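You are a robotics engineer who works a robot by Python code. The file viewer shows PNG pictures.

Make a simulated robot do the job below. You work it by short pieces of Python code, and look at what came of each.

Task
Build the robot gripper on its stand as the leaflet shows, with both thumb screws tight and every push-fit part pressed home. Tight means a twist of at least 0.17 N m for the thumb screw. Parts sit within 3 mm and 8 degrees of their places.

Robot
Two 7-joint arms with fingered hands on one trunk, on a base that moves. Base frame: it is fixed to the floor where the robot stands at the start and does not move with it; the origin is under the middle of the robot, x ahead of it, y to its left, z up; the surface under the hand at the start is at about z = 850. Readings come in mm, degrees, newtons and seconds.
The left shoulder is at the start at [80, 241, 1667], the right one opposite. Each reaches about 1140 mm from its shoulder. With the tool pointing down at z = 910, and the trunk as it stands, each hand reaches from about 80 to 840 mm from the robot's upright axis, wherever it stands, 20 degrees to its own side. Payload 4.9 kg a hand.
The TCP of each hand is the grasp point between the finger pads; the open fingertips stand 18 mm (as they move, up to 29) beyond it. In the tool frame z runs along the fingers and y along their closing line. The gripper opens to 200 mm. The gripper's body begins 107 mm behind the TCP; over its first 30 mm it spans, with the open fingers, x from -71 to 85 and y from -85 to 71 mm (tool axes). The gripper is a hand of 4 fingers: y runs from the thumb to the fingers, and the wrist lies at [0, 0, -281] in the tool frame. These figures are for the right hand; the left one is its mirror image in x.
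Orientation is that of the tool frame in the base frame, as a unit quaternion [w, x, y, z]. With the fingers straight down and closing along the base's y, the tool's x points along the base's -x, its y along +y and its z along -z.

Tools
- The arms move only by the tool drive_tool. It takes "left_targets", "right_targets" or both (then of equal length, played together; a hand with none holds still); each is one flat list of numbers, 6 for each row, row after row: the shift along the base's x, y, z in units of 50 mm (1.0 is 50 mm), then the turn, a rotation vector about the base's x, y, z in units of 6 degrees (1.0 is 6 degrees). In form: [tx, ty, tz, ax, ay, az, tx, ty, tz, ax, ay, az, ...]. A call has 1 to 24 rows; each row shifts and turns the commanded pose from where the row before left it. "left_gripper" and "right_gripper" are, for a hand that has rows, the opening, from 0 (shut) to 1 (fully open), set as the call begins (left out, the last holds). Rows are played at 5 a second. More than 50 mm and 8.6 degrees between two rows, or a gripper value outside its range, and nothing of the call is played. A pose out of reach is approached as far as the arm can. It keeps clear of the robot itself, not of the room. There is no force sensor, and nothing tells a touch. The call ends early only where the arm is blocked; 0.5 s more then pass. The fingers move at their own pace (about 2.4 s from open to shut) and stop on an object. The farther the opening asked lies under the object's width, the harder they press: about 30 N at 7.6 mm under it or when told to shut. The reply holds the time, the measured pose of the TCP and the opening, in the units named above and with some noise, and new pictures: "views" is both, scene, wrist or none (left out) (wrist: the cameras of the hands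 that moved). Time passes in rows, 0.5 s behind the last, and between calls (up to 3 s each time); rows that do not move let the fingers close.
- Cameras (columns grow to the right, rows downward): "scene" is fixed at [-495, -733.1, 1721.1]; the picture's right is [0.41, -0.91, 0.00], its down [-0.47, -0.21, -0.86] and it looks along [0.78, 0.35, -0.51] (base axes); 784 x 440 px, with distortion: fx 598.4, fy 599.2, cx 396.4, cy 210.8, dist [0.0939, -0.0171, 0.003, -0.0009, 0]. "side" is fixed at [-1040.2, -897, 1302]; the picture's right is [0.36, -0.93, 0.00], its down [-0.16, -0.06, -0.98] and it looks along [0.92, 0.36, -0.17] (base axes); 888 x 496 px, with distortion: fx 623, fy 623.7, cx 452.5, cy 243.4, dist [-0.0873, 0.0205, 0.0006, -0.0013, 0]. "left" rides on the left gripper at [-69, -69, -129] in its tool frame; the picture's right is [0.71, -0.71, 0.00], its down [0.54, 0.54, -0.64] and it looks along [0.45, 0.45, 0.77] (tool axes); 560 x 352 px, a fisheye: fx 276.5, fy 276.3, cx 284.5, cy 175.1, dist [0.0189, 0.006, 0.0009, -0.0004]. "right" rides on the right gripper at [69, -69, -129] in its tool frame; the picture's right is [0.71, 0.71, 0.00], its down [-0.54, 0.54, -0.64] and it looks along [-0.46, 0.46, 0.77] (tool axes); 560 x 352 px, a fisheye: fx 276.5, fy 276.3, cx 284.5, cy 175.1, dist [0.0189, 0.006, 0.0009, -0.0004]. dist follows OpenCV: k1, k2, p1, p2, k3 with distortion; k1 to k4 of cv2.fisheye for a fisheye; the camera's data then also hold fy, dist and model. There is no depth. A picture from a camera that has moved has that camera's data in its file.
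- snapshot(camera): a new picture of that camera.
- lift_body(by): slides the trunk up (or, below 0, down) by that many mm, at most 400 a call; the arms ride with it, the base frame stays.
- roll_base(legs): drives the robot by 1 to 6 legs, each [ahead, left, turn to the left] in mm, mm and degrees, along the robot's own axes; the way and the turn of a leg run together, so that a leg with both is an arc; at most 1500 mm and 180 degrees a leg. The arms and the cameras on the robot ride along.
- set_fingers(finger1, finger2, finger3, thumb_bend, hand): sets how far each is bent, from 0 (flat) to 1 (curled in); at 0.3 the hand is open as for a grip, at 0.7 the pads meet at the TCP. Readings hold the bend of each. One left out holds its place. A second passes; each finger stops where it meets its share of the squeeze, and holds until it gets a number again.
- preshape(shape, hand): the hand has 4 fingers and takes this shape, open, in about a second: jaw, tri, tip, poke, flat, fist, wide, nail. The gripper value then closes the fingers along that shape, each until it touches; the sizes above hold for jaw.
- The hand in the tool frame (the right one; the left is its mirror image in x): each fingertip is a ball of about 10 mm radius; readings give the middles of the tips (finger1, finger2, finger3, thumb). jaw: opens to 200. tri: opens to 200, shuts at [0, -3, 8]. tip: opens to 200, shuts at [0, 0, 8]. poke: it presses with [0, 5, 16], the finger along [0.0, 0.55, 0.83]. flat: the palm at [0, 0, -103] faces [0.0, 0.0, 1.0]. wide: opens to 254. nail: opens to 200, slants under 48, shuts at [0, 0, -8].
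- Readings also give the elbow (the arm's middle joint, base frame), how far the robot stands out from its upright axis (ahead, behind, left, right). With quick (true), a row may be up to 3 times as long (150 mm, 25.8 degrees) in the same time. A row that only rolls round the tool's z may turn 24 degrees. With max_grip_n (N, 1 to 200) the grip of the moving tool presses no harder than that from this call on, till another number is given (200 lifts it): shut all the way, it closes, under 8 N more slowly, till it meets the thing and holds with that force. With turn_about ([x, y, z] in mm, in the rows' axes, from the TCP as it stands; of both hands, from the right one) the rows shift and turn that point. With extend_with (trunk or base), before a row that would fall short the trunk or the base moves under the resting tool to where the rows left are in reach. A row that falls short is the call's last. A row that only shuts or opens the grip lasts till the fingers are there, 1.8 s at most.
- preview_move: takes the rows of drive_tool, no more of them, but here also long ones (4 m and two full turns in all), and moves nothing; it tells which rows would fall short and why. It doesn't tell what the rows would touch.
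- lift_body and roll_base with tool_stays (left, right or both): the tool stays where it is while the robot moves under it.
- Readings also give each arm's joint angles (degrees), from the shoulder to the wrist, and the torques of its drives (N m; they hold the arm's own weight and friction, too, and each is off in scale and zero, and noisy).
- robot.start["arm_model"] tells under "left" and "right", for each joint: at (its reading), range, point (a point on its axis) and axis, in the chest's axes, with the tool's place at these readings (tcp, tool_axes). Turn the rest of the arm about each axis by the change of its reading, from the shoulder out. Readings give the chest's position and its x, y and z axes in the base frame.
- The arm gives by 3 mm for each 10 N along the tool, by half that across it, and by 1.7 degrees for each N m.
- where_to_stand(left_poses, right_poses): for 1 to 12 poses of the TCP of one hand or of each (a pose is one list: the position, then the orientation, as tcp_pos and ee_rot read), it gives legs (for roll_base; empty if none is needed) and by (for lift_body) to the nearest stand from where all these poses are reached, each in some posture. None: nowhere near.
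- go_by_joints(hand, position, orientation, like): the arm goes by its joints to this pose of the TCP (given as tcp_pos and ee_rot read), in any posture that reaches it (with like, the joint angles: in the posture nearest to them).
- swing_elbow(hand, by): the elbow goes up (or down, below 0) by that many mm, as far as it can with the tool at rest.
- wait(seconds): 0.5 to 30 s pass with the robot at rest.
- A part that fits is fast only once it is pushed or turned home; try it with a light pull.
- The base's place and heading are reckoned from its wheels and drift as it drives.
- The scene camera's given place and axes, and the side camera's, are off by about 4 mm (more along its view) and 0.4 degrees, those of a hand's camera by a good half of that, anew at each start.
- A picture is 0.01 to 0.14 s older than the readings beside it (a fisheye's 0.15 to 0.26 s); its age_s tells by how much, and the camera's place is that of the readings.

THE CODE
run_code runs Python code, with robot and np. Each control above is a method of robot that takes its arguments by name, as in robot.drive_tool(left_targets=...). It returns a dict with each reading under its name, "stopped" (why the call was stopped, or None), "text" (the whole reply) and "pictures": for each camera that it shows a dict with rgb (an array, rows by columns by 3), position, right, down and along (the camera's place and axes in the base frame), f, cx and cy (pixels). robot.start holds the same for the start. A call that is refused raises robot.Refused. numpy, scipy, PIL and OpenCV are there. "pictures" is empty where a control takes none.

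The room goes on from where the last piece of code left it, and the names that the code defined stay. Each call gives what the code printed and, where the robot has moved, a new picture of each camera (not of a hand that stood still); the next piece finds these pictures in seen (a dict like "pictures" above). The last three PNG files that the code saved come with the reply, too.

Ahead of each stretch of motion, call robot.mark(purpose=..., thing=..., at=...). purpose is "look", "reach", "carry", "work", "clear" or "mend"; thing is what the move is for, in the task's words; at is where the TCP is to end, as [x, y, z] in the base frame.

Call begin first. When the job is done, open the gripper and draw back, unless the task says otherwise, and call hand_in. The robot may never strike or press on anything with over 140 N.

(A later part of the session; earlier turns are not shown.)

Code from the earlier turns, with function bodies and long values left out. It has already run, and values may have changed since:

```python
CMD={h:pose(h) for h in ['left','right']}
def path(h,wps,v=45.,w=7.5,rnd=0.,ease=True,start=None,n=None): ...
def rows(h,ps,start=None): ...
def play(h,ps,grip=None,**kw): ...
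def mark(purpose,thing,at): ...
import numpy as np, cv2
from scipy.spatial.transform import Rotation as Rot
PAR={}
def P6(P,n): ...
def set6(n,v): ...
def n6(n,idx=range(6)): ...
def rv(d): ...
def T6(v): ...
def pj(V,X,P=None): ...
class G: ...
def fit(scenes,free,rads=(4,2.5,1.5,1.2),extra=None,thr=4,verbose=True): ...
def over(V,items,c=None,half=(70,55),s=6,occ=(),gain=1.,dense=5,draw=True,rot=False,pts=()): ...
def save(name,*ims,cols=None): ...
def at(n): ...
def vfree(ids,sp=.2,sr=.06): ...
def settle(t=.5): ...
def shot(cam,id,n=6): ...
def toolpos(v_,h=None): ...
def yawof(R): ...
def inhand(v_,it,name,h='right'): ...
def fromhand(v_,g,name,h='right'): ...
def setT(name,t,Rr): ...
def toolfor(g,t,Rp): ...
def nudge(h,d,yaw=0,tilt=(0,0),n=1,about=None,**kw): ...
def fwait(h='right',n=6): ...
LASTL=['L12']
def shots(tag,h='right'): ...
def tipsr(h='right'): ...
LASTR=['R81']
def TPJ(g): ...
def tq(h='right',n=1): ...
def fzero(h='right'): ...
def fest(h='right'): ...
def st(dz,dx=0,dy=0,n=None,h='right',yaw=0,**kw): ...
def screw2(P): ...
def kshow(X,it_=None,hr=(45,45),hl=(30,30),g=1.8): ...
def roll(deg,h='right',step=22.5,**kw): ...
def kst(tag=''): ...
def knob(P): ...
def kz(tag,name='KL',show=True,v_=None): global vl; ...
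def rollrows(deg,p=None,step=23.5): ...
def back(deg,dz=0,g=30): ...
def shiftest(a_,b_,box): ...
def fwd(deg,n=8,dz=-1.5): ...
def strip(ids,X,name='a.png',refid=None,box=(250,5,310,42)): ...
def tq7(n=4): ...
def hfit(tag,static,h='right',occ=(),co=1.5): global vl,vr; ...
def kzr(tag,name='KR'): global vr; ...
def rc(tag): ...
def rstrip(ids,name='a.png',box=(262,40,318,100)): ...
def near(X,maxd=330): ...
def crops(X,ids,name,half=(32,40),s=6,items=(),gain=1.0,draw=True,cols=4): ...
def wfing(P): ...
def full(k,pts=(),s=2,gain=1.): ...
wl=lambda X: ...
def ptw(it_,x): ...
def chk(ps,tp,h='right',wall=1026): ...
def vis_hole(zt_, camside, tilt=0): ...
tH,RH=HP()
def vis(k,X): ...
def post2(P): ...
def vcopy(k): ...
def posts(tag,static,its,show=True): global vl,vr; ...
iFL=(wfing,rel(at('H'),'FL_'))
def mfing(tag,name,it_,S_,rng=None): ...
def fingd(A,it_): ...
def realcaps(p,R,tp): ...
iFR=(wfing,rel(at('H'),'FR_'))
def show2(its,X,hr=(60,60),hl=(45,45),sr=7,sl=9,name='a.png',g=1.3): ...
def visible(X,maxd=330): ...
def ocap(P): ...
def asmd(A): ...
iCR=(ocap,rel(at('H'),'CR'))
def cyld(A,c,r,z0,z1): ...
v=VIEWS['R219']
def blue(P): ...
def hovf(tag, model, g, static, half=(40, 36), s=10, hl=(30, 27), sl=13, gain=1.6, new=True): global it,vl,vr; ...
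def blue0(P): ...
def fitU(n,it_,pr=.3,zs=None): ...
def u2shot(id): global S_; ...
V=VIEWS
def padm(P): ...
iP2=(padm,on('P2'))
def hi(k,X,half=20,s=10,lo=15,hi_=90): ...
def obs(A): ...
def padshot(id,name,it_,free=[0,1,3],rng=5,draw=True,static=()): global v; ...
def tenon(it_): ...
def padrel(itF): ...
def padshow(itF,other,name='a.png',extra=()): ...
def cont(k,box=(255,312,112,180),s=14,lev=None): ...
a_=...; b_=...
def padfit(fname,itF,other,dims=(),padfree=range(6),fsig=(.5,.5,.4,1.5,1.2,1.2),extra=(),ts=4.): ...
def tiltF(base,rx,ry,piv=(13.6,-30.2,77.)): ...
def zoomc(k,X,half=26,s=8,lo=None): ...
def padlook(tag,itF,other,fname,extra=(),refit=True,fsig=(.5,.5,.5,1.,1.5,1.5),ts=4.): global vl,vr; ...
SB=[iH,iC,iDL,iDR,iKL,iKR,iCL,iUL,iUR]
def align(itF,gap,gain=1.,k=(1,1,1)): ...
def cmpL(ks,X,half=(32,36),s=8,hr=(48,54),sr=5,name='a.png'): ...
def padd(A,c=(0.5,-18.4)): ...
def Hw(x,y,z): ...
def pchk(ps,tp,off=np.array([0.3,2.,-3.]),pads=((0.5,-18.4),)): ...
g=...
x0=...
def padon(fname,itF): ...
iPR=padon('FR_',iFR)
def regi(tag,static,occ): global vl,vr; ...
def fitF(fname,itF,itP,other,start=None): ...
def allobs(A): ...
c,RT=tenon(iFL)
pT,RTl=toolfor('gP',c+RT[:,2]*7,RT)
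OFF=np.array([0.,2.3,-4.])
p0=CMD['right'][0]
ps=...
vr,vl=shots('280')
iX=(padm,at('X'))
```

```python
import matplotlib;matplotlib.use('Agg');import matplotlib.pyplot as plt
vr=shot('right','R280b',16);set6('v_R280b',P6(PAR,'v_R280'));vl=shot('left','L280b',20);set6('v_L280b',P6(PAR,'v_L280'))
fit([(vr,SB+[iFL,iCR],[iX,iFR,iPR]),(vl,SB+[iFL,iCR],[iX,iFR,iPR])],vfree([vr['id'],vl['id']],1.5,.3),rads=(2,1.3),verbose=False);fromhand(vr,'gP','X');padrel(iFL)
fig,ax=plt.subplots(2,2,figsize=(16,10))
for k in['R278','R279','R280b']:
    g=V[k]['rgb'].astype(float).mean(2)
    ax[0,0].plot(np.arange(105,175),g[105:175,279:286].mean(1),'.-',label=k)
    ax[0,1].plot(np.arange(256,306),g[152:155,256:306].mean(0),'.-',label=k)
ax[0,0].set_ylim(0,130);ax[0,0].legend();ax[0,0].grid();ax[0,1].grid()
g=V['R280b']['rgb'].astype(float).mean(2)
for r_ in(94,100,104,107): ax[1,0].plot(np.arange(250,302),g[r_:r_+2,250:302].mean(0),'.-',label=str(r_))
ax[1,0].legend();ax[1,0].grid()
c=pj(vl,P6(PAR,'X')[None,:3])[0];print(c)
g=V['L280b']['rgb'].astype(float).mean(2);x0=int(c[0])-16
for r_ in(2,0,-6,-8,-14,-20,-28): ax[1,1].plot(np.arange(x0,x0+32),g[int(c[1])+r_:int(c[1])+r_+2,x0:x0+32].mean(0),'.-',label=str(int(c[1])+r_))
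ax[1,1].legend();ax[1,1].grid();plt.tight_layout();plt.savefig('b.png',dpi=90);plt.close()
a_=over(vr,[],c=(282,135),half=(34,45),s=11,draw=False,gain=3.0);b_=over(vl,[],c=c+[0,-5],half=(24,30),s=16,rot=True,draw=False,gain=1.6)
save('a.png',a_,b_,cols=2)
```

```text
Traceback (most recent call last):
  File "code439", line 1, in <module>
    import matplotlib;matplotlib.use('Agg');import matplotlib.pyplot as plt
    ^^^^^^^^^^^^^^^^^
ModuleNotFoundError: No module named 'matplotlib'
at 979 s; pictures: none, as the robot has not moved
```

```python
vr=shot('right','R280b',16);set6('v_R280b',P6(PAR,'v_R280'));vl=shot('left','L280b',20);set6('v_L280b',P6(PAR,'v_L280'))
fit([(vr,SB+[iFL,iCR],[iX,iFR,iPR]),(vl,SB+[iFL,iCR],[iX,iFR,iPR])],vfree([vr['id'],vl['id']],1.5,.3),rads=(2,1.3),verbose=False);fromhand(vr,'gP','X');padrel(iFL)
np.set_printoptions(linewidth=250)
def gr(k): return V[k]['rgb'].astype(float).mean(2)
for k in['R278','R279','R280b']:
    g=gr(k);print(k,'rows 113..',g[113:170,279:286].mean(1).round(0).astype(int).tolist())
    print(k,'cols 258..',g[152:155,258:304].mean(0).round(0).astype(int).tolist())
g=gr('R280b')
for r_ in(94,100,104,107): print(r_,'cols 264..',g[r_:r_+2,264:300].mean(0).round(0).astype(int).tolist())
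c=pj(vl,P6(PAR,'X')[None,:3])[0];print(c)
g=gr('L280b');x0=int(c[0])-14
for r_ in range(6,-22,-1): print(int(c[1])+r_,'cols %d..'%x0,' '.join('%3d'%x for x in g[int(c[1])+r_,x0:x0+28]))
a_=over(vr,[],c=(282,135),half=(34,45),s=11,draw=False,gain=3.0);b_=over(vl,[],c=c+[0,-5],half=(24,30),s=16,rot=True,draw=False,gain=1.6)
save('a.png',a_,b_,cols=2)
```

```text
tenon [ -0.28  16.33 145.49] [ 0.98  0.32 -0.21] | pad [ -0.36  15.6  151.78  -0.05   0.21   0.65] | pad-tenon [-0.07 -0.72  6.29] [-0.76  0.35  0.17]
R278 rows 113.. [45, 44, 43, 42, 41, 40, 39, 39, 38, 38, 37, 36, 36, 34, 32, 30, 29, 28, 26, 18, 9, 5, 5, 5, 5, 5, 5, 5, 6, 5, 4, 4, 6, 6, 7, 7, 9, 11, 15, 18, 19, 19, 19, 19, 20, 20, 20, 20, 21, 21, 21, 21, 21, 26, 38, 49, 54]
R278 cols 258.. [34, 34, 33, 32, 29, 28, 28, 29, 30, 28, 22, 20, 20, 21, 21, 20, 20, 20, 20, 19, 19, 19, 19, 18, 19, 19, 19, 19, 19, 19, 19, 19, 18, 18, 18, 18, 18, 18, 18, 17, 16, 14, 11, 12, 15, 16]
R279 rows 113.. [32, 30, 28, 26, 25, 24, 23, 22, 21, 19, 18, 17, 16, 16, 15, 13, 9, 4, 4, 4, 3, 4, 4, 3, 4, 4, 3, 2, 3, 4, 4, 4, 5, 6, 8, 11, 12, 12, 13, 14, 14, 14, 14, 15, 15, 15, 15, 15, 15, 16, 22, 34, 45, 48, 48, 48, 48]
R279 cols 258.. [19, 16, 16, 14, 12, 11, 11, 10, 11, 12, 13, 13, 13, 14, 15, 15, 15, 15, 15, 14, 14, 14, 14, 14, 14, 14, 14, 14, 14, 14, 14, 14, 14, 14, 14, 14, 14, 11, 9, 10, 17, 22, 22, 21, 20, 21]
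R280b rows 113.. [96, 96, 96, 94, 83, 66, 58, 62, 66, 66, 65, 66, 67, 67, 61, 44, 21, 7, 6, 6, 6, 6, 6, 5, 5, 4, 3, 3, 4, 4, 3, 3, 3, 4, 6, 8, 8, 8, 9, 9, 9, 9, 9, 8, 9, 8, 9, 9, 8, 8, 7, 6, 4, 3, 3, 2, 4]
R280b cols 258.. [61, 65, 69, 73, 73, 63, 40, 16, 8, 7, 7, 7, 8, 8, 9, 9, 9, 9, 9, 9, 9, 9, 9, 9, 9, 9, 9, 9, 9, 10, 10, 9, 9, 9, 8, 8, 7, 6, 11, 28, 46, 54, 51, 43, 38, 39]
94 cols 264.. [129, 125, 120, 115, 109, 104, 98, 92, 76, 59, 50, 50, 53, 55, 58, 60, 62, 63, 64, 66, 67, 68, 69, 69, 69, 68, 68, 65, 61, 57, 48, 43, 43, 45, 48, 51]
100 cols 264.. [81, 78, 76, 73, 70, 70, 82, 94, 89, 82, 81, 83, 83, 82, 82, 83, 84, 84, 85, 85, 85, 86, 89, 91, 92, 95, 97, 98, 94, 83, 62, 47, 44, 45, 46, 48]
104 cols 264.. [78, 76, 74, 73, 72, 74, 88, 101, 97, 91, 92, 96, 99, 100, 101, 102, 102, 102, 101, 100, 99, 100, 101, 102, 102, 102, 101, 100, 99, 92, 71, 49, 42, 42, 43, 43]
107 cols 264.. [80, 78, 78, 77, 77, 82, 93, 102, 99, 95, 95, 97, 99, 100, 101, 101, 101, 102, 102, 101, 101, 102, 102, 103, 102, 103, 103, 103, 103, 98, 77, 54, 43, 42, 43, 43]
[297.12 120.49]
126 cols 283..  43  42  40  40  50  72  64  37  12   4   5   6  12  25  41  45  45  45  45  46  47  47  45  45  45  45  46  46
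125 cols 283..  49  56  62  68  95 136 121  71  21   5   7   7   7  15  34  42  45  46  46  46  47  46  46  46  45  45  46  47
124 cols 283..  97 116 132 140 155 170 144  87  28   8  11  10   8   8  17  29  40  45  46  46  46  46  46  45  45  47  46  44
123 cols 283.. 144 155 164 168 174 175 148  90  28   6  10  10   9   8   7  16  28  37  40  44  45  46  47  46  45  46  41  33
122 cols 283.. 167 169 169 171 172 172 145  90  34  18  20  16  12  11   9  10  16  22  27  35  39  42  44  43  36  35  30  22
121 cols 283.. 168 168 168 168 170 169 151 117  89  86  86  65  44  36  35  24  14  10  12  19  25  29  31  30  20  19  18  16
120 cols 283.. 166 166 166 166 168 169 169 169 170 174 173 132  91  75  74  46  21   7   5   6  10  11  12  12   9   9  12  15
119 cols 283.. 166 165 165 165 166 167 169 171 173 178 178 140 102  87  84  42  12   6   6   7   8   9   9  10  10  10  13  15
118 cols 283.. 165 164 164 165 165 165 166 168 171 174 173 136  98  84  80  37  16  17  10   6   6   8  10  11  11  11  14  17
117 cols 283.. 164 163 163 164 165 165 166 167 170 172 163 116  75  63  61  40  57  62  40  20   7   6   9  10   9   9  13  17
116 cols 283.. 164 162 162 164 165 164 165 167 169 169 150 112  84  76  76  80 111 117  92  61  24   6   7   9   9   9  13  17
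115 cols 283.. 163 163 163 164 165 164 164 166 169 166 143 132 125 117 119 126 145 151 137 107  46   8   6   8   9  10  14  17
114 cols 283.. 164 163 163 164 165 162 161 164 167 164 139 133 132 129 129 130 133 139 140 119  51   8   6   9   9  10  14  17
113 cols 283.. 162 161 162 163 163 161 160 162 166 164 141 133 133 132 129 126 126 135 139 120  52   8   6   8   8   9  13  15
112 cols 283.. 159 160 161 161 162 159 158 160 164 163 138 127 128 130 130 126 123 131 137 119  51  12  11  13  13  12  15  22
111 cols 283.. 158 159 160 161 161 159 158 160 165 163 133 119 120 124 126 123 119 125 134 122  60  31  35  38  37  33  39  57
110 cols 283.. 157 158 159 160 161 159 159 162 165 161 127 111 111 115 116 113 114 119 126 121  66  47  52  55  56  54  70  93
109 cols 283.. 158 158 159 160 160 159 161 162 160 148 114  97  96  98  96  95 112 115 109 102  60  50  56  59  62  66  90 112
108 cols 283.. 159 158 159 160 160 159 161 157 141 113  92  83  81  81  80  91 131 127 100  92  80  66  61  61  62  66  91 114
107 cols 283.. 159 159 160 161 161 161 161 158 144 123 120 122 126 130 134 141 160 163 158 161 156 112  77  66  65  68  92 114
106 cols 283.. 159 159 160 161 163 162 162 157 144 126 126 128 132 136 139 139 143 147 154 168 167 119  80  67  68  72  95 119
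105 cols 283.. 158 159 160 163 164 163 162 157 142 125 126 127 129 133 135 133 132 135 146 163 164 117  80  69  70  73  99 125
104 cols 283.. 158 159 160 161 162 162 162 156 142 124 126 128 129 132 135 134 134 137 146 161 161 116  81  72  73  75 100 128
103 cols 283.. 156 155 155 154 154 154 154 151 139 124 125 127 128 131 135 136 138 139 146 158 159 115  82  73  75  76 100 128
102 cols 283.. 145 143 141 140 138 135 136 138 135 126 128 130 132 134 136 138 140 141 146 158 159 116  82  73  74  78 100 127
101 cols 283.. 146 144 141 140 138 131 127 130 133 127 128 131 132 135 136 138 140 141 147 158 160 117  84  75  75  77  99 127
100 cols 283.. 150 148 148 148 140 122 111 119 130 127 128 130 132 135 137 139 140 141 146 157 160 116  84  75  76  79 100 127
99 cols 283..  99 101 104 104  97  84  77  96 122 126 128 130 133 136 139 140 142 143 148 157 159 115  83  75  76  79  98 125
at 979 s; pictures: a.png
```

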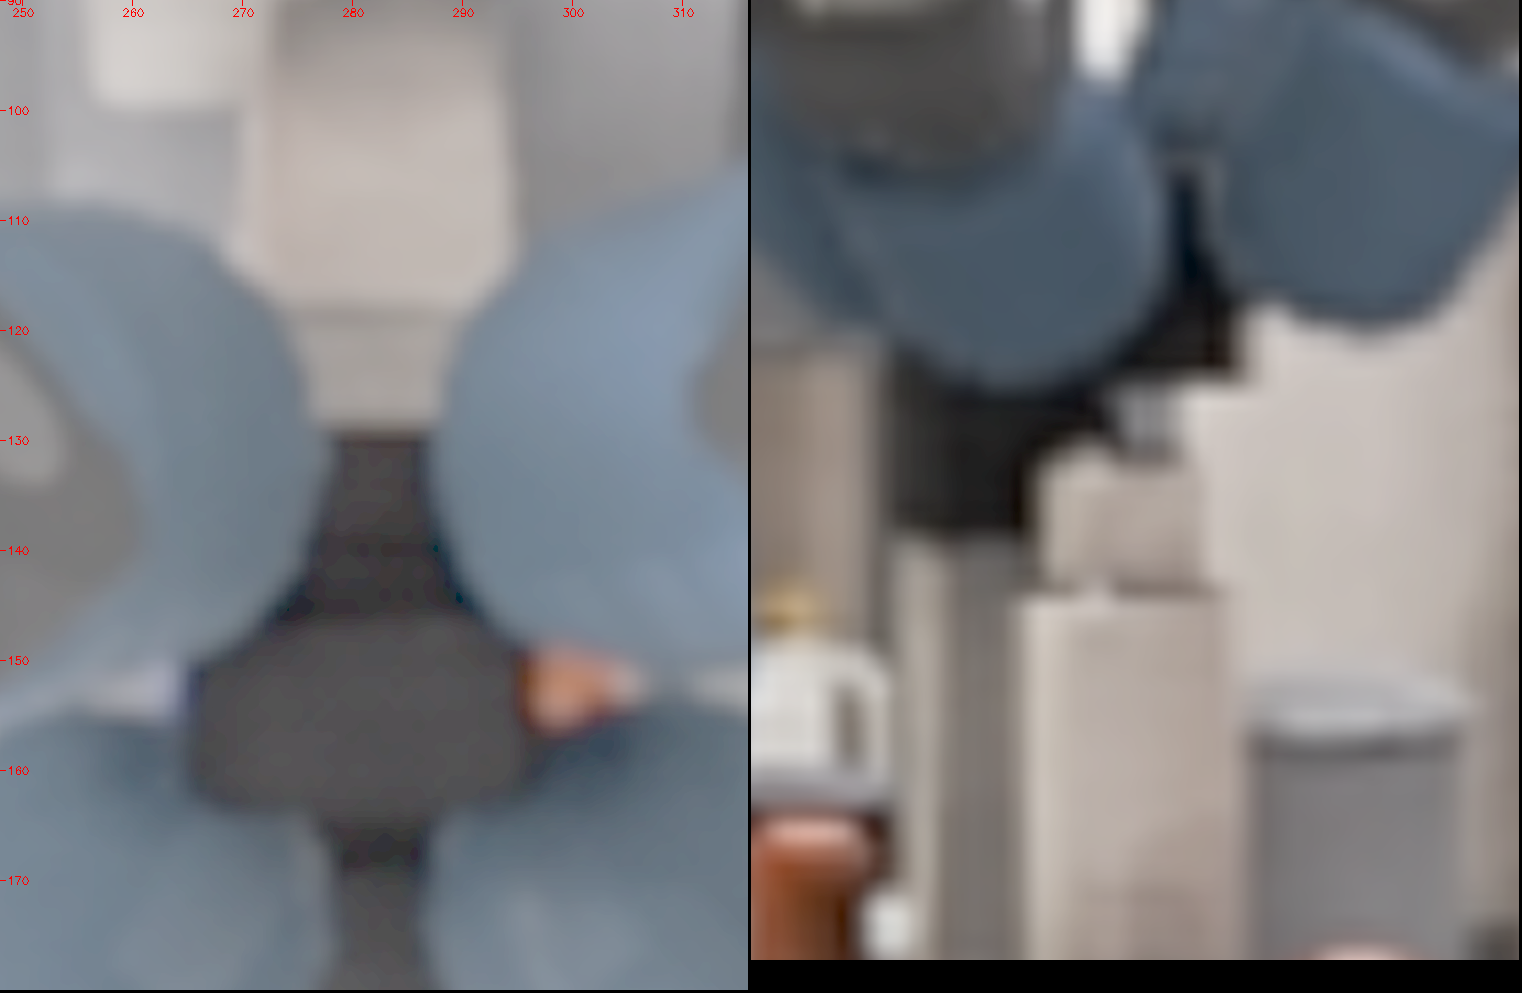

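```python
def corners(t,R,xs,ys,zs): return np.array([t+R@np.array([x,y,z]) for z in zs for y in ys for x in xs])
def atrow(v_,a,b,row):
    q=pj(v_,a+(b-a)*np.linspace(-1,2,61)[:,None]);o=np.argsort(q[:,1]);return np.interp(row,q[o,1],q[o,0])
def atcol(v_,a,b,col):
    q=pj(v_,a+(b-a)*np.linspace(-1,2,61)[:,None]);o=np.argsort(q[:,0]);return np.interp(col,q[o,0],q[o,1])
def pred(vr,vl,rr=104.5,lu=104,lt=113,lp=123):
    t,R=T6(P6(PAR,'X'));a,b,h=PAR['pda'],PAR['pdb'],PAR['pdh'];f=lambda x,y,z:t+R@np.array([x,y,z])
    tf,Rf=iFL[1](PAR,None);F=lambda x,y,z:tf+Rf@np.array([x,y,z]);x0,x1,y0,y1,uh,th=PAR['wx0'],PAR['wx1'],-PAR['wl1'],-PAR['wy0'],PAR['wuh'],PAR['wth']
    tx0,tx1,ty0,ty1=PAR['wtcx']-PAR['wtx'],PAR['wtcx']+PAR['wtx'],-PAR['wtcy']-PAR['wty'],-PAR['wtcy']+PAR['wty']
    o={}
    o['Rpl']=atrow(vr,f(-a,-b,h),f(-a,b,h),153);o['Rpr']=atrow(vr,f(a,-b,h),f(a,b,h),153)
    o['Rpb']=atcol(vr,f(-a,b,0),f(a,b,0),282);o['Rpn']=atcol(vr,f(-a,b,h),f(a,b,h),282);o['Rpf']=atcol(vr,f(-a,-b,h),f(a,-b,h),282)
    o['Rul']=atrow(vr,F(x0,y1,10),F(x0,y1,uh),rr);o['Rur']=atrow(vr,F(x1,y1,10),F(x1,y1,uh),rr)
    o['Rsh']=atcol(vr,F(x0,y1,uh),F(x1,y1,uh),282);o['Rtb']=atcol(vr,F(tx0,ty1,uh),F(tx1,ty1,uh),282);o['Rtt']=atcol(vr,F(tx0,ty1,th),F(tx1,ty1,th),282)
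    s=[atrow(vl,f(x,y,0),f(x,y,h),lp) for x in(-a,a) for y in(-b,b)];o['Lp0'],o['Lp1']=min(s),max(s)
    o['Lpb']=atcol(vl,f(-a,b,0),f(a,b,0),292.5)
    s=[atrow(vl,F(x,y,10),F(x,y,uh),lu) for x in(x0,x1) for y in(y0,y1)];o['Lu0'],o['Lu1']=min(s),max(s)
    s=[atrow(vl,F(x,y,uh),F(x,y,th),lt) for x in(tx0,tx1) for y in(ty0,ty1)];o['Lt0'],o['Lt1']=min(s),max(s)
    o['Lsh']=atcol(vl,F(x0,y1,uh),F(x1,y1,uh),296);o['Ltt']=atcol(vl,F(tx0,ty0,th),F(tx1,ty0,th),296)
    return o
meas=dict(Rpl=264.0,Rpr=297.1,Rpb=128.33,Rpn=147.0,Rpf=164.0,Rul=270.0,Rur=294.0,Rsh=117.5,Lp0=290.0,Lpb=121.0,Lu0=291.0,Lu1=304.0,Lt0=292.6,Lt1=302.7,Lsh=107.5,Ltt=116.5)
o=pred(vr,vl)
for k in o: print(k,round(o[k],2),meas.get(k),round(meas[k]-o[k],2) if k in meas else '')
k6=P6(PAR,'X').copy()
for i in range(3):
    set6('X',k6+np.eye(6)[i]);o2=pred(vr,vl);print('xyz'[i],{k:round(o2[k]-o[k],2) for k in o if abs(o2[k]-o[k])>.01})
set6('X',k6)
```

```text
Rpl 264.4 264.0 -0.4
Rpr 296.6 297.1 0.5
Rpb 129.14 128.33 -0.81
Rpn 146.37 147.0 0.63
Rpf 163.93 164.0 0.07
Rul 270.86 270.0 -0.86
Rur 293.63 294.0 0.37
Rsh 117.47 117.5 0.03
Rtb 119.51 None 
Rtt 127.79 None 
Lp0 289.29 290.0 0.71
Lp1 304.9 None 
Lpb 120.16 121.0 0.84
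Lu0 290.34 291.0 0.66
Lu1 303.89 304.0 0.11
Lt0 292.16 292.6 0.44
Lt1 301.77 302.7 0.93
Lsh 107.92 107.5 -0.42
Ltt 116.42 116.5 0.08
x {'Rpl': np.float64(1.7), 'Rpr': np.float64(1.7), 'Rpb': np.float64(-0.04), 'Rpn': np.float64(-0.04), 'Rpf': np.float64(-0.03), 'Lp0': np.float64(0.63), 'Lp1': np.float64(0.64)}
y {'Rpl': np.float64(-0.05), 'Rpr': np.float64(-0.06), 'Rpb': np.float64(-1.36), 'Rpn': np.float64(-1.44), 'Rpf': np.float64(-1.32), 'Lp0': np.float64(-0.3), 'Lp1': np.float64(-0.27), 'Lpb': np.float64(-0.1)}
z {'Rpl': np.float64(-0.17), 'Rpr': np.float64(0.07), 'Rpb': np.float64(0.79), 'Rpn': np.float64(0.97), 'Rpf': np.float64(1.01), 'Lpb': np.float64(0.7)}
at 979 s; pictures: none, as the robot has not moved
```

```python
SAVE={k:PAR[k] for k in PAR}
PAR['pox']=PAR['wtcx'];PAR['poy']=PAR['wtcy']
def padon2(itF):
    def f(P,v_):
        t,R=itF[1](P,v_);return t+R@np.array([P['pox'],-P['poy'],P['wuh']+P['pgap']]),R
    return (padm,f)
iPR2=padon2(iFR)
for ks in(['268'],['271'],['272'],['276'],['271','272','276']):
    PAR['pox']=SAVE['wtcx'];PAR['poy']=SAVE['wtcy'];PAR['pgap']=0.
    set6('FR_',[14.47,-36.69,77.74,-178.58,-6.82,-0.28] if ks==['268'] else [14.3,-36.3,77.5,181.2,-1.5,-0.6])
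    sc=[(V[c_+k],SB+[iFR,iPR2],[iFL]) for k in ks for c_ in'RL']
    fit(sc,n6('FR_')+['pox','poy','pgap'],rads=(2.5,1.5,1.2),thr=3,verbose=False)
    print(ks,P6(PAR,'FR_'),[round(PAR[k],2) for k in('pox','poy','pgap')])
for k in SAVE: PAR[k]=SAVE[k]
# left finger from clean views
for ks in(['276'],['272'],['271'],['280b'],['271','272','276','280b']):
    set6('FL_',P6(SAVE,'FL_'))
    sc=[(V[c_+k],SB+[iFL],[iFR,iPR]+([iX] if k=='280b' else [])) for k in ks for c_ in'RL']
    fit(sc,n6('FL_'),rads=(2,1.5,1.2),thr=3,verbose=False);c,RT=tenon(iFL)
    print(ks,P6(PAR,'FL_'),((c-tH)@RH).round(2))
for k in SAVE: PAR[k]=SAVE[k]
v_=V['R276'];c,RT=tenon(iFL);q=pj(v_,c[None])[0];print(q)
g=gr('R276');print('     ',' '.join('%3d'%x for x in range(216,248)))
for r_ in range(80,106): print(r_,' ',' '.join('%3d'%x for x in g[r_,216:248]))
tf,Rf=iFL[1](PAR,None)
print(pj(v_,corners(tf,Rf,[PAR['wtcx']-PAR['wtx'],PAR['wtcx']+PAR['wtx']],[-PAR['wtcy']+PAR['wty'],-PAR['wtcy']-PAR['wty']],[PAR['wuh'],PAR['wth']])))
print(pj(v_,corners(tf,Rf,[PAR['wx0'],PAR['wx1']],[-PAR['wy0'],-PAR['wl1']],[PAR['wuh']])))
save('a.png',over(v_,[iFL],c=q+[3,-10],half=(22,26),s=18,gain=1.0),over(v_,[],c=q+[3,-10],half=(22,26),s=18,draw=False,gain=1.0),cols=2)
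```

```text
['268'] [  14.38  -36.64   77.67 -178.66   -6.35    0.34] [13.94, 19.53, -0.02]
['271'] [ 14.57 -36.3   77.28 181.24  -1.05   0.29] [14.42, 19.59, 0.32]
['272'] [ 15.   -36.72  77.15 181.63  -0.96  -0.08] [14.0, 19.93, 0.26]
['276'] [ 13.58 -36.22  76.83 182.    -0.88   0.59] [14.02, 20.09, 0.15]
['271', '272', '276'] [ 14.07 -36.29  77.35 181.21  -1.13   0.34] [14.03, 19.45, 0.23]
['276'] [-13.85  36.33  77.63   0.34   0.9    0.42] [ -0.08  16.35 145.65]
['272'] [-13.76  36.19  77.39  -0.18   0.57   0.31] [ -0.3   16.48 145.55]
['271'] [-13.69  36.37  77.25  -0.7    0.62   0.58] [ -0.08  16.48 145.33]
['280b'] [-13.87  36.66  77.51   0.39   1.57   0.52] [  0.03  15.89 145.27]
['271', '272', '276', '280b'] [-13.75  36.35  77.39  -0.32   0.81   0.45] [ -0.17  16.32 145.43]
[228.51  97.86]
      216 217 218 219 220 221 222 223 224 225 226 227 228 229 230 231 232 233 234 235 236 237 238 239 240 241 242 243 244 245 246 247
80   112 110 110 108 106 104 111 130 141 140 137 136 136 136 135 134 133 134 135 136 137 135 135 135 134 134 131 125 117 112 110  99
81   112 113 112 110 108 107 119 138 145 142 139 137 137 137 135 135 135 135 136 137 137 137 136 136 135 134 132 125 118 115 111  97
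82   112 114 113 112 111 114 128 143 145 142 140 139 138 136 136 135 136 136 137 137 137 137 136 136 135 134 130 124 120 118 112  93
83   111 114 115 113 113 124 140 147 145 142 140 139 137 136 136 136 136 137 138 137 137 136 136 135 135 132 127 123 122 120 109  86
84   112 115 115 115 118 132 146 149 147 144 143 141 139 139 139 139 139 140 141 141 140 140 139 139 137 134 128 123 124 120 102  75
85   112 116 116 118 127 143 154 154 151 150 149 147 145 145 144 143 143 145 145 145 144 145 144 143 141 137 130 126 126 119  98  65
86   111 118 118 122 137 154 160 159 158 158 156 153 149 147 144 142 140 141 141 141 142 142 143 142 140 136 131 129 127 119  94  62
87   113 120 120 125 140 155 157 156 158 160 159 154 148 141 136 133 131 131 131 133 135 137 137 137 134 129 125 128 128 116  90  60
88   115 122 121 127 141 153 151 149 151 155 154 150 143 136 131 129 128 128 129 131 133 132 130 129 126 120 118 125 126 108  79  56
89   115 124 124 128 141 149 147 146 146 145 144 141 137 133 131 131 131 132 133 133 133 130 124 120 118 114 114 124 122  98  68  51
90   115 125 126 129 139 145 145 146 143 141 139 137 135 134 134 134 135 137 137 137 136 131 123 116 114 109 111 121 118  90  60  49
91   115 127 129 131 139 143 144 146 144 141 140 139 138 137 137 137 139 140 141 140 138 133 126 118 112 106 109 118 112  83  56  48
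92   115 128 130 133 141 146 148 147 146 144 144 143 142 141 140 141 142 144 144 142 139 133 130 122 112 106 107 113 101  74  52  46
93   113 127 131 133 142 152 154 150 148 148 147 147 146 145 144 144 147 148 148 147 142 136 131 121 111 104 105 105  87  60  46  44
94   110 126 131 132 143 158 163 159 154 153 153 151 151 150 150 151 154 156 158 157 151 139 131 119 106 100 100  96  72  48  42  43
95   108 126 130 130 141 161 172 171 166 163 161 161 160 160 160 161 164 167 167 165 155 142 132 116 102  96  95  86  63  45  44  46
96   107 124 130 129 140 165 180 182 178 175 174 173 173 173 173 173 175 177 175 167 152 141 131 115 101  94  89  80  64  56  56  57
97   107 124 130 130 140 166 183 187 186 184 184 183 184 184 183 184 184 185 180 166 147 136 128 111  95  89  84  77  71  70  69  68
98   106 123 130 130 138 163 182 189 188 188 188 188 187 187 187 187 188 188 183 167 147 130 117  99  86  81  77  74  75  76  75  72
99   105 120 128 128 136 160 182 189 189 188 188 188 188 188 187 187 187 187 184 170 150 129 110  90  80  78  75  75  76  78  76  72
100   103 118 125 126 134 157 180 189 187 185 184 185 183 183 182 181 180 181 178 168 150 129 107  89  81  80  77  77  78  79  77  72
101   100 115 124 125 131 152 170 175 172 169 169 168 166 165 163 161 158 157 156 151 140 122 101  87  82  81  80  78  79  79  77  73
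102    96 110 122 124 126 135 145 147 144 143 142 140 139 138 135 129 123 121 123 123 117 107  93  86  84  83  83  82  82  81  79  75
103    94 108 119 123 124 126 127 126 126 125 122 122 122 120 115 106  97  94  95  95  95  93  89  87  86  85  85  85  85  84  82  78
104    93 107 119 123 124 124 122 121 120 119 118 117 117 116 110 100  91  87  86  87  87  87  87  87  87  86  86  86  86  85  83  80
105    93 107 119 123 123 122 121 119 119 118 116 115 115 115 110 101  93  90  90  89  88  89  88  89  88  88  88  87  89  88  86  84
[[222.79  88.23]
 [238.62  88.07]
 [223.41  95.39]
 [239.02  95.28]
 [219.98  94.21]
 [236.52  94.05]
 [220.69 101.63]
 [236.99 101.53]]
[[220.04  86.35]
 [242.03  86.12]
 [221.06  97.49]
 [242.57  97.36]]
at 979 s; pictures: a.png
```

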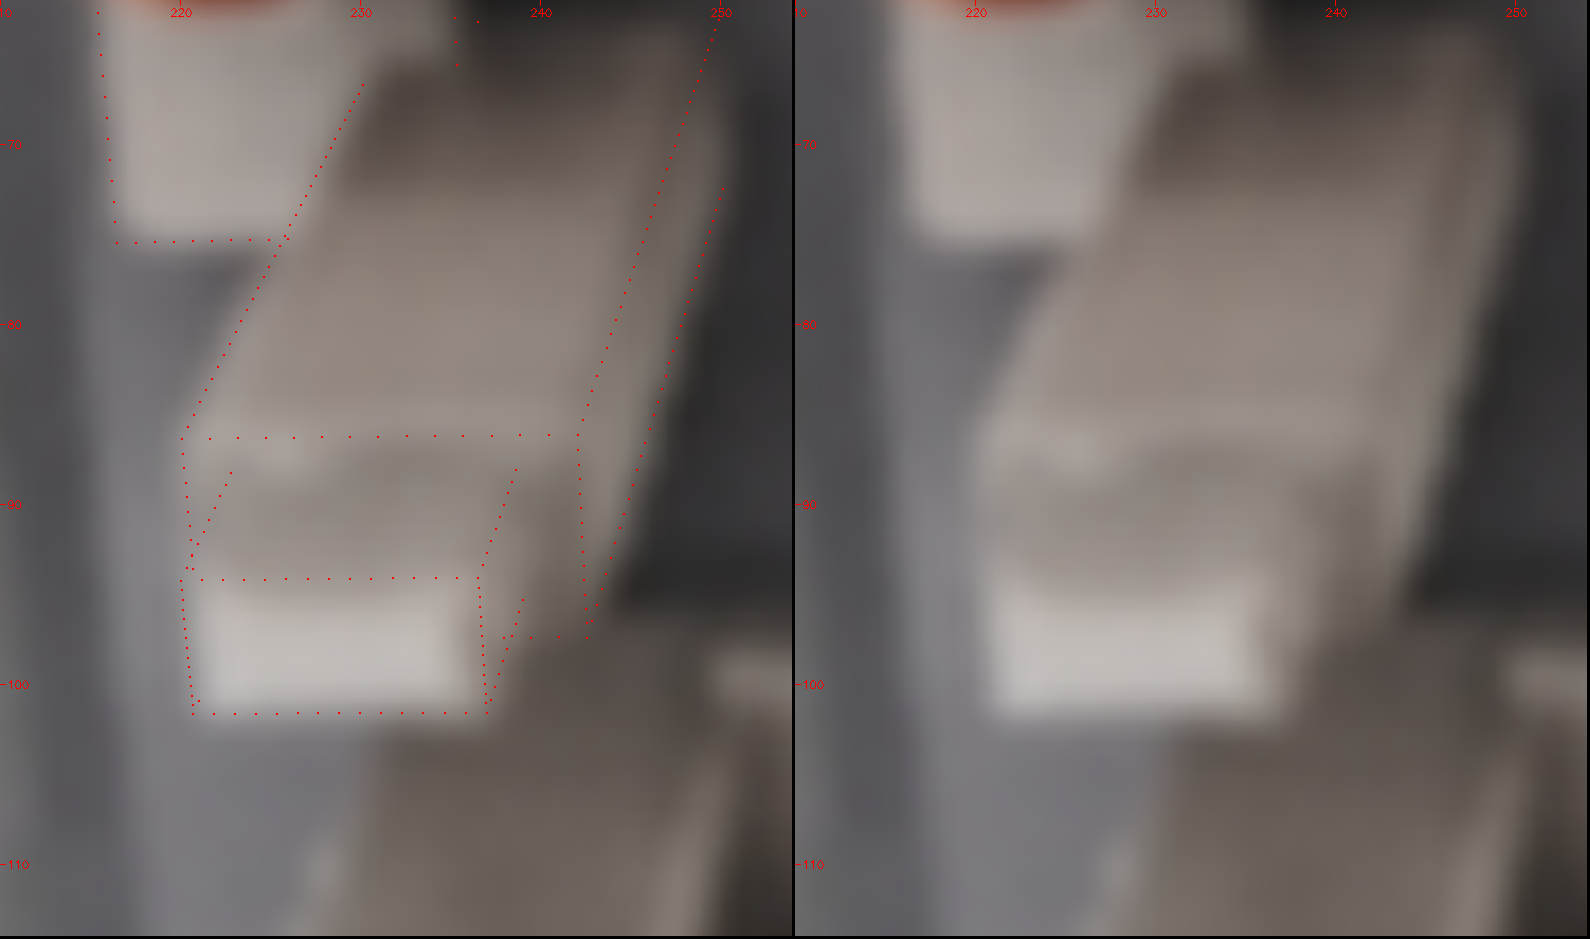

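```python
PAR['wtcx']=13.49;PAR['wtcy']=19.09
set6('FL_',[-13.8,36.42,77.42,-0.2,0.9,0.35])
fromhand(vr,'gP','X');t,R=T6(P6(PAR,'X'));setT('X',t+RH@np.array([0.03,0.57,0.6]),rv([0.5,0,0])@R);inhand(vr,iX,'gP');padrel(iFL)
o=pred(vr,vl);print({k:round(meas[k]-o[k],2) for k in meas})
st(-5.2,dx=0.3,dy=0.25,n=3);settle()
def look2(tag):
    global vr,vl
    vr=shot('right','R'+tag,14);vl=shot('left','L'+tag,16)
    set6('v_R'+tag,P6(PAR,'v_'+LASTR[0])*[0,0,0,0,0,1]);set6('v_L'+tag,P6(PAR,'v_L280b'));LASTR[0]='R'+tag;LASTL[0]='L'+tag
    fromhand(vr,'gP','X')
    fit([(vr,SB+[iFL,iCR],[iX,iFR,iPR]),(vl,SB+[iFL,iCR],[iX,iFR,iPR])],vfree([vr['id'],vl['id']],1.5,.3),rads=(3.5,2,1.3),verbose=False);fromhand(vr,'gP','X')
    padrel(iFL);print('tool-cmd',toolpos(vr)[0]-CMD['right'][0],'F',fest())
    show2([iX,iFL,iFR,iPR],P6(PAR,'X')[:3]-[0,0,5],hr=(45,50),hl=(28,30),sr=8,sl=13)
def dump(tag,rows_=(6,-16)):
    o=pred(vr,vl,rr=104.5,lu=104,lt=112,lp=120);print({k:round(float(x),2) for k,x in o.items()})
    g=gr('R'+tag);print('rows 113..',g[113:170,279:286].mean(1).round(0).astype(int).tolist())
    print('cols 258..',g[152:155,258:304].mean(0).round(0).astype(int).tolist())
    for r_ in(100,104,107): print(r_,'cols 264..',g[r_:r_+2,264:300].mean(0).round(0).astype(int).tolist())
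    c=pj(vl,P6(PAR,'X')[None,:3])[0];g=gr('L'+tag);print('   ',' '.join('%3d'%x for x in range(284,310)))
    for r_ in range(rows_[0],rows_[1],-1): print(int(c[1])+r_,' '.join('%3d'%x for x in g[int(c[1])+r_,284:310]))
look2('281');dump('281')
```

```text
gP [ -1.9   -0.03 -22.2   45.04   0.52   0.59]
tenon [  0.04  16.21 145.45] [ 0.9   0.35 -0.2 ] | pad [ -0.33  16.17 152.38  -0.05   0.71   0.66] | pad-tenon [-0.37 -0.04  6.93] [-0.18  0.32  0.16]
{'Rpl': np.float64(-0.35), 'Rpr': np.float64(0.39), 'Rpb': np.float64(-0.56), 'Rpn': np.float64(0.57), 'Rpf': np.float64(0.05), 'Rul': np.float64(-0.83), 'Rur': np.float64(0.42), 'Rsh': np.float64(0.01), 'Lp0': np.float64(0.85), 'Lpb': np.float64(0.43), 'Lu0': np.float64(0.66), 'Lu1': np.float64(0.11), 'Lt0': np.float64(0.2), 'Lt1': np.float64(0.69), 'Lsh': np.float64(-0.4), 'Ltt': np.float64(0.09)}
cmdz 1058.1 z 1055.9 yield -2.2 F [ 0.3  0.3 -0. ] gap 21.2 xyerr [-0.6  1.9]
tenon [  0.04  16.21 145.45] [ 0.9   0.35 -0.2 ] | pad [ -0.56  16.66 149.22  -0.11   0.87   0.5 ] | pad-tenon [-0.6   0.45  3.77] [-0.02  0.15  0.09]
tool-cmd [-0.57  2.19 -2.66] F [0.92 0.48 0.01]
{'Rpl': 264.35, 'Rpr': 296.7, 'Rpb': 128.89, 'Rpn': 146.43, 'Rpf': 163.95, 'Rul': 271.05, 'Rur': 293.67, 'Rsh': 120.32, 'Rtb': 122.51, 'Rtt': 130.99, 'Lp0': 288.86, 'Lp1': 304.5, 'Lpb': 118.35, 'Lu0': 290.31, 'Lu1': 303.87, 'Lt0': 292.38, 'Lt1': 302.0, 'Lsh': 107.92, 'Ltt': 116.44}
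rows 113.. [94, 94, 94, 94, 94, 93, 92, 91, 83, 70, 63, 64, 64, 64, 64, 59, 45, 23, 7, 6, 6, 6, 6, 6, 5, 5, 3, 3, 3, 4, 3, 3, 3, 4, 6, 8, 8, 8, 9, 9, 9, 9, 9, 8, 9, 8, 8, 9, 8, 8, 7, 6, 4, 3, 2, 2, 2]
cols 258.. [59, 62, 63, 63, 62, 54, 35, 14, 7, 7, 7, 7, 8, 8, 8, 9, 9, 9, 8, 9, 9, 9, 9, 9, 9, 9, 9, 9, 10, 10, 10, 9, 9, 9, 8, 8, 8, 6, 7, 14, 23, 27, 27, 27, 30, 43]
100 cols 264.. [134, 132, 128, 123, 118, 113, 109, 101, 83, 70, 67, 66, 66, 67, 68, 68, 68, 69, 69, 69, 70, 72, 75, 77, 77, 78, 80, 82, 85, 82, 65, 48, 44, 45, 46, 48]
104 cols 264.. [68, 67, 66, 66, 65, 68, 84, 98, 92, 82, 83, 85, 86, 86, 86, 86, 86, 87, 87, 86, 86, 86, 88, 88, 89, 90, 91, 92, 93, 90, 73, 52, 41, 40, 42, 43]
107 cols 264.. [75, 74, 73, 73, 71, 74, 87, 98, 92, 86, 87, 91, 93, 94, 95, 96, 96, 97, 97, 96, 95, 96, 97, 99, 99, 99, 98, 96, 96, 92, 74, 51, 41, 40, 41, 41]
    284 285 286 287 288 289 290 291 292 293 294 295 296 297 298 299 300 301 302 303 304 305 306 307 308 309
124  49  46  42  40  40  38  29  15   3   2   5  22  40  42  42  43  45  45  46  48  47  46  46  46  46  45
123  46  43  43  50  61  47  24   6   3   3   5  15  30  40  43  44  44  45  46  48  47  46  46  46  45  45
122  47  52  70 101 117  87  43  10   4   5   6   9  19  33  42  44  45  46  47  48  47  46  46  45  46  47
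121  92 101 122 159 170 127  66  17   5   7   7   6  10  23  36  44  46  47  46  47  47  46  46  46  47  48
120 163 167 169 176 174 128  65  16   4   8  10   9   7  11  25  36  43  46  47  47  47  47  47  48  48  44
119 170 170 170 171 168 126  69  28  21  17  14  12   9   6  10  17  28  39  46  47  47  47  47  48  44  32
118 167 166 166 168 168 145 109  78  75  58  37  21  12   4   3   4  12  19  22  26  29  29  27  22  20  16
117 165 164 165 167 168 163 149 137 137 108  66  36  24  22  18  17  24  29  19  11  11  13  12   7   6  10
116 164 164 165 166 167 168 169 172 171 133  91  67  58  60  57  57  65  70  55  22   5   6   7   6   6  10
115 164 164 164 166 166 166 169 172 168 125 104  99  95  97  97  99 104 107  90  39   6   5   6   7   8  11
114 165 164 166 166 165 164 165 169 165 120 101 101 102 103 103 103 107 109  91  38   6   5   8   8   9  12
113 163 163 164 164 164 163 164 167 165 122 105 103 103 105 104 103 108 110  93  39   6   5   7   8   9  11
112 162 162 163 163 162 161 163 166 163 122 103 101 102 109 107 103 107 110  93  40  10  11  13  13  11  14
111 161 161 162 162 160 160 163 167 164 119  99  98  99 104 102  98  99 106  99  51  32  35  37  37  34  39
110 159 160 161 161 159 160 163 166 162 115  96  95  94  94  91  92  94  99  99  60  48  54  56  58  57  72
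109 160 160 161 162 160 161 160 156 142  98  82  81  79  75  77  96  97  87  82  54  52  58  61  64  69  93
108 160 161 161 161 161 160 150 125  90  67  63  64  65  65  78 119 119  91  80  75  68  64  63  64  68  94
107 161 161 162 162 162 162 156 139 117 113 117 120 123 125 129 140 145 147 153 152 111  77  64  64  69  98
106 160 161 163 163 163 163 158 144 129 127 129 131 132 133 131 130 136 148 163 165 118  80  69  70  73 102
105 159 161 163 165 164 164 157 143 130 128 129 130 131 132 128 126 130 143 159 162 117  82  72  73  76 106
104 160 161 163 164 163 163 156 142 129 128 129 130 132 133 131 130 133 143 159 161 117  83  73  73  77 106
103 158 157 157 156 157 156 150 137 125 126 128 129 131 133 135 136 137 145 158 160 116  82  72  73  78 106
at 980 s; pictures: scene, right, side, a.png
```

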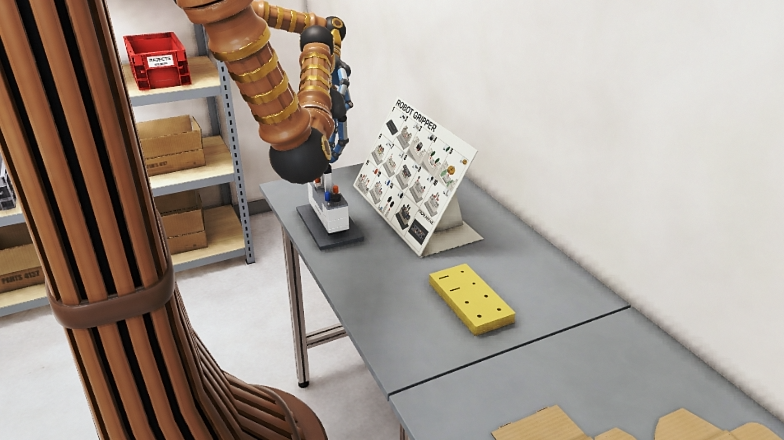

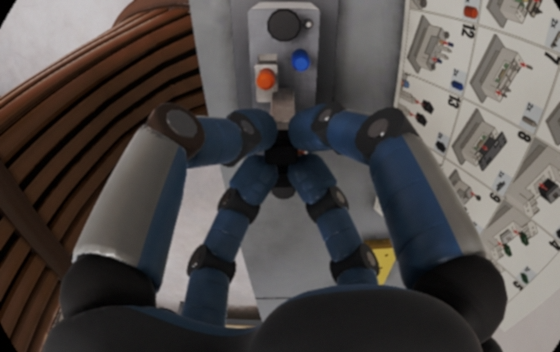

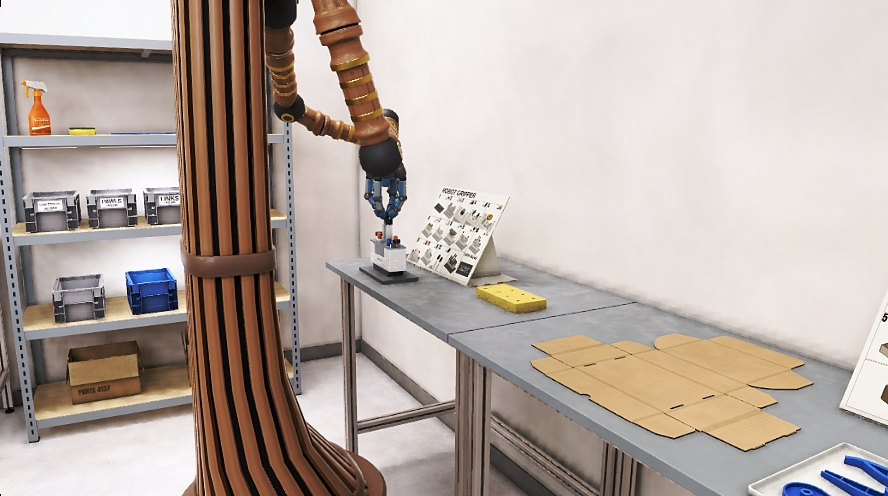

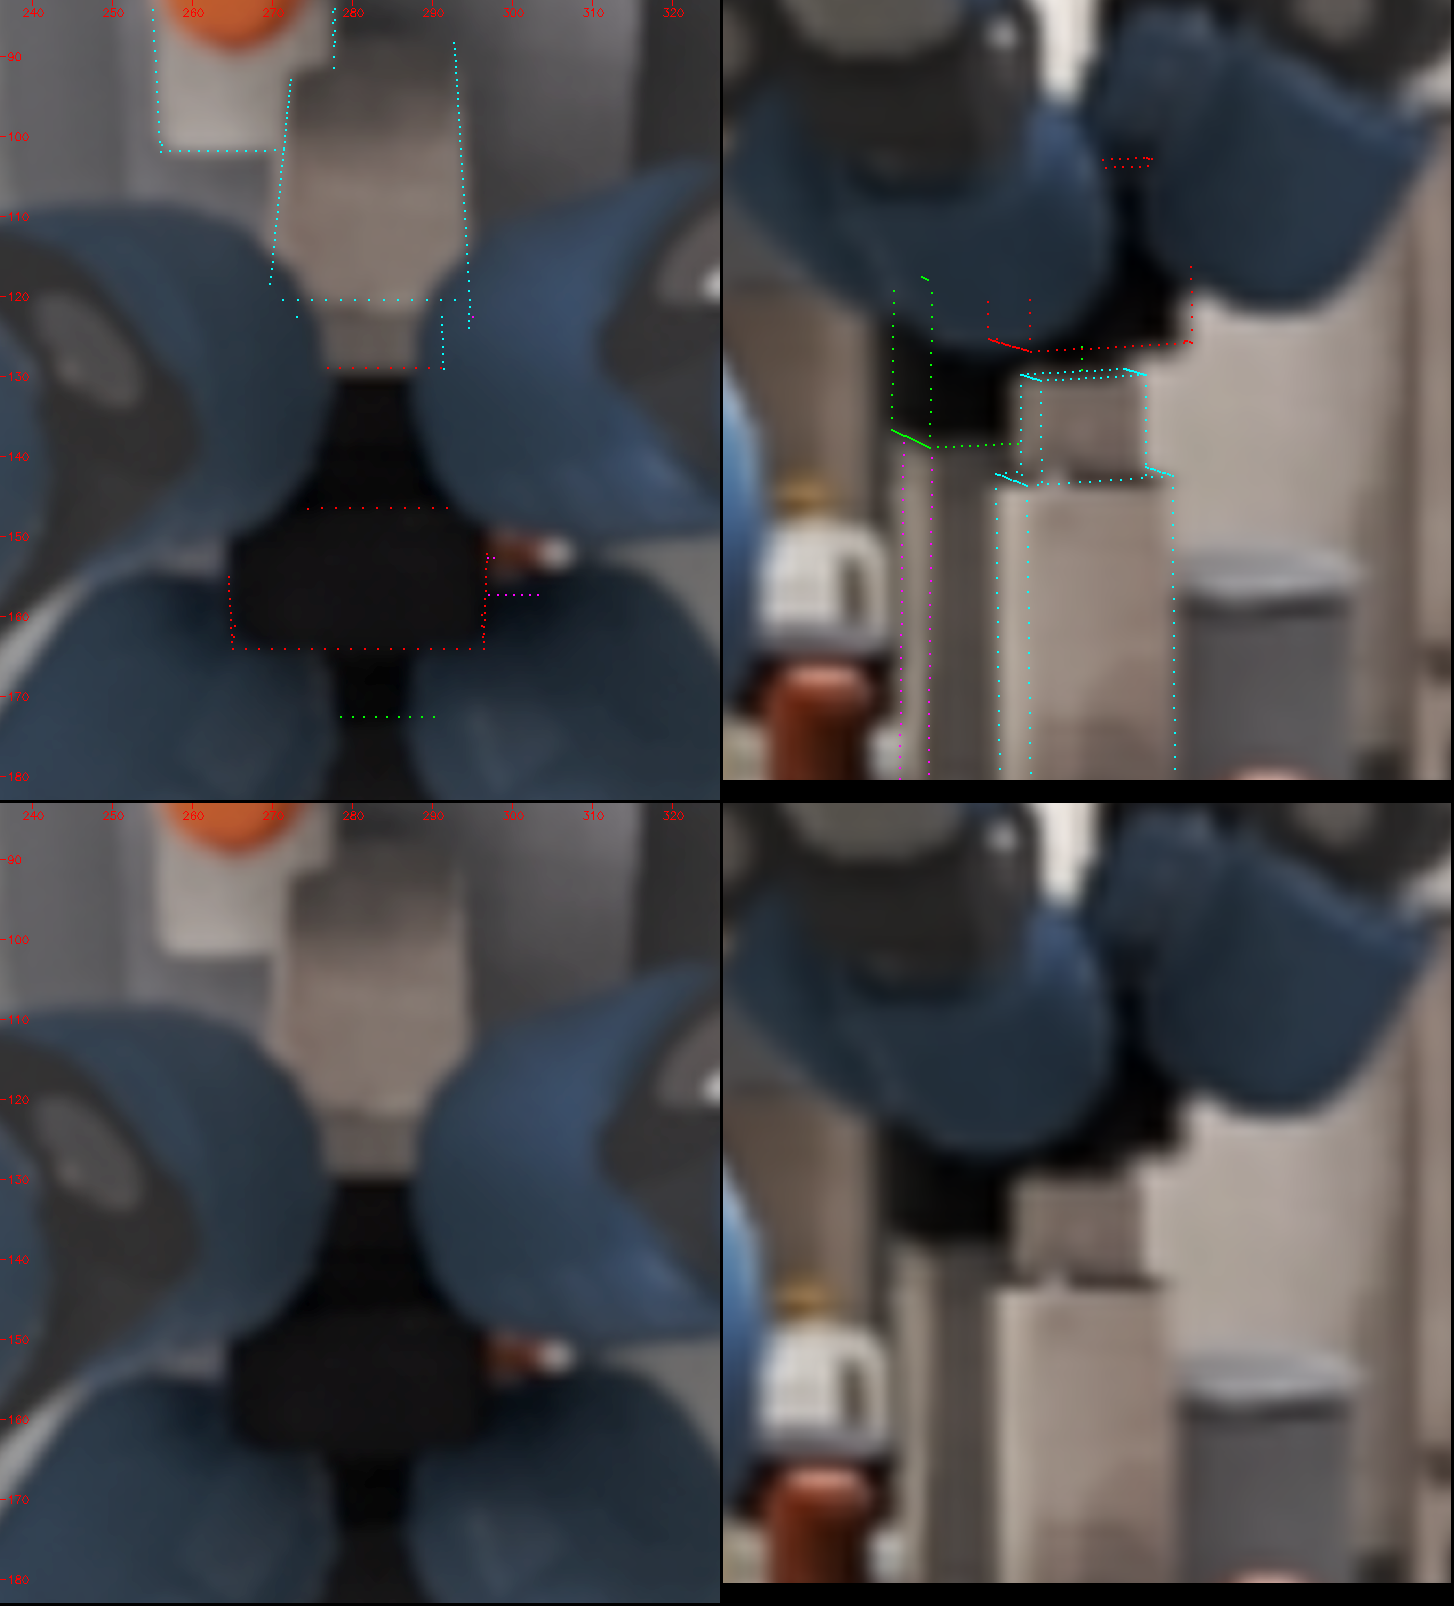

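```python
st(-2.5,dx=0.6,dy=-0.05,n=2);settle()
look2('282');dump('282')
```

```text
cmdz 1055.6 z 1054.3 yield -1.3 F [0.3 0.2 0. ] gap 21.6 xyerr [-0.1  1.3]
tenon [  0.04  16.21 145.45] [ 0.9   0.35 -0.2 ] | pad [  0.13  16.67 147.16  -0.1    0.83   0.75] | pad-tenon [0.09 0.46 1.7 ] [-0.06  0.4   0.1 ]
tool-cmd [-0.38  2.24 -2.23] F [ 1.25  0.67 -0.53]
{'Rpl': 264.35, 'Rpr': 296.7, 'Rpb': 128.89, 'Rpn': 146.43, 'Rpf': 163.95, 'Rul': 270.33, 'Rur': 292.96, 'Rsh': 121.77, 'Rtb': 123.96, 'Rtt': 132.62, 'Lp0': 289.32, 'Lp1': 304.98, 'Lpb': 116.95, 'Lu0': 290.28, 'Lu1': 303.85, 'Lt0': 292.36, 'Lt1': 301.98, 'Lsh': 107.94, 'Ltt': 116.46}
rows 113.. [93, 94, 94, 94, 92, 88, 85, 84, 80, 65, 45, 42, 53, 56, 55, 51, 38, 20, 7, 6, 6, 6, 6, 6, 5, 5, 4, 4, 4, 4, 4, 3, 3, 4, 6, 7, 8, 8, 8, 9, 9, 8, 8, 8, 8, 8, 9, 9, 8, 8, 8, 6, 4, 3, 2, 2, 1]
cols 258.. [57, 58, 59, 58, 52, 40, 24, 11, 6, 6, 7, 7, 8, 8, 8, 8, 8, 8, 9, 9, 9, 9, 8, 8, 9, 9, 9, 9, 9, 9, 9, 9, 9, 9, 8, 8, 7, 7, 10, 24, 39, 47, 47, 42, 38, 38]
100 cols 264.. [136, 134, 132, 130, 128, 123, 109, 86, 68, 62, 62, 63, 64, 65, 66, 66, 65, 65, 65, 65, 66, 68, 71, 74, 74, 76, 78, 80, 78, 70, 56, 44, 42, 44, 47, 50]
104 cols 264.. [65, 64, 63, 63, 64, 68, 75, 80, 80, 78, 78, 80, 80, 80, 80, 80, 81, 82, 82, 81, 81, 82, 84, 86, 88, 91, 94, 96, 94, 84, 64, 44, 40, 41, 42, 44]
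107 cols 264.. [66, 66, 65, 66, 70, 84, 92, 88, 83, 83, 87, 90, 92, 93, 93, 92, 92, 91, 90, 89, 90, 90, 92, 93, 96, 98, 98, 97, 96, 88, 66, 44, 39, 41, 42, 41]
    284 285 286 287 288 289 290 291 292 293 294 295 296 297 298 299 300 301 302 303 304 305 306 307 308 309
123  46  44  42  39  38  38  37  29   9   2   3  17  35  44  43  43  43  43  44  45  45  45  46  46  47  48
122  44  41  40  42  52  55  42  20   4   2   4  10  25  39  43  43  43  43  44  46  45  45  45  46  47  47
121  39  42  56  83 101 100  68  23   3   5   5   6  14  31  40  44  44  43  45  45  45  45  45  46  46  47
120  71  79 105 149 166 157 104  37   5   8   8   6   7  20  36  43  45  44  44  45  45  44  45  45  46  48
119 145 150 155 167 171 159 105  36   4   9   9   8   6   9  23  36  44  45  46  45  45  45  44  46  48  48
118 162 164 164 166 167 154 103  38  14  12  13  15  12   5   8  17  27  37  43  44  44  44  46  47  48  42
117 162 161 162 162 162 151 112  67  56  38  36  41  37  20  15  19  25  29  29  28  33  38  38  32  28  23
116 159 159 160 161 161 156 137 120 116  79  68  74  72  58  57  65  71  68  50  23  17  22  22  16  10   9
115 158 159 160 161 161 162 162 164 160 110  91  94  96  94  98 108 118 115  88  36   7   7   8   6   6   8
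114 159 160 161 161 161 160 161 165 162 107  84  86  88  88  88  91 101 109  95  41   6   4   6   6   7  10
113 158 158 159 159 159 158 159 162 159 107  86  88  89  90  88  88  94 101  93  40   5   4   6   6   7   9
112 157 157 158 158 157 156 157 161 158 108  88  88  89  91  90  90  97 104  94  41  10  10  11  12  10  12
111 156 156 156 157 155 155 157 161 158 108  85  83  85  90  89  88  95 104  94  48  30  33  36  35  31  38
110 154 155 156 156 155 156 158 162 157 107  82  79  82  87  84  84  92  99  92  58  48  51  54  54  53  71
109 154 155 157 157 156 157 156 152 140  95  73  72  74  72  72  91  95  89  82  59  53  55  59  61  66  94
108 156 156 157 157 157 156 145 122  92  69  63  63  63  62  75 114 112  90  89  81  68  61  61  62  68  97
107 156 157 157 158 158 158 150 132 112 108 110 114 118 119 123 134 138 144 158 151 109  76  64  63  68  95
106 155 157 158 159 159 159 152 136 122 121 121 123 126 127 126 122 126 141 159 160 114  77  65  65  70 100
105 155 156 159 160 159 159 151 135 124 122 123 124 126 126 123 119 121 133 152 156 112  76  67  69  73 104
104 155 155 157 158 158 158 149 134 122 122 123 125 127 128 126 125 125 134 152 155 112  78  69  71  75 105
103 152 151 150 151 151 150 144 131 121 120 122 124 126 128 129 130 131 138 152 155 112  79  70  71  76 105
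102 140 138 136 135 134 133 130 126 122 123 124 126 129 131 133 135 135 141 153 155 112  79  70  71  76 102
at 981 s; pictures: scene, side, a.png
```

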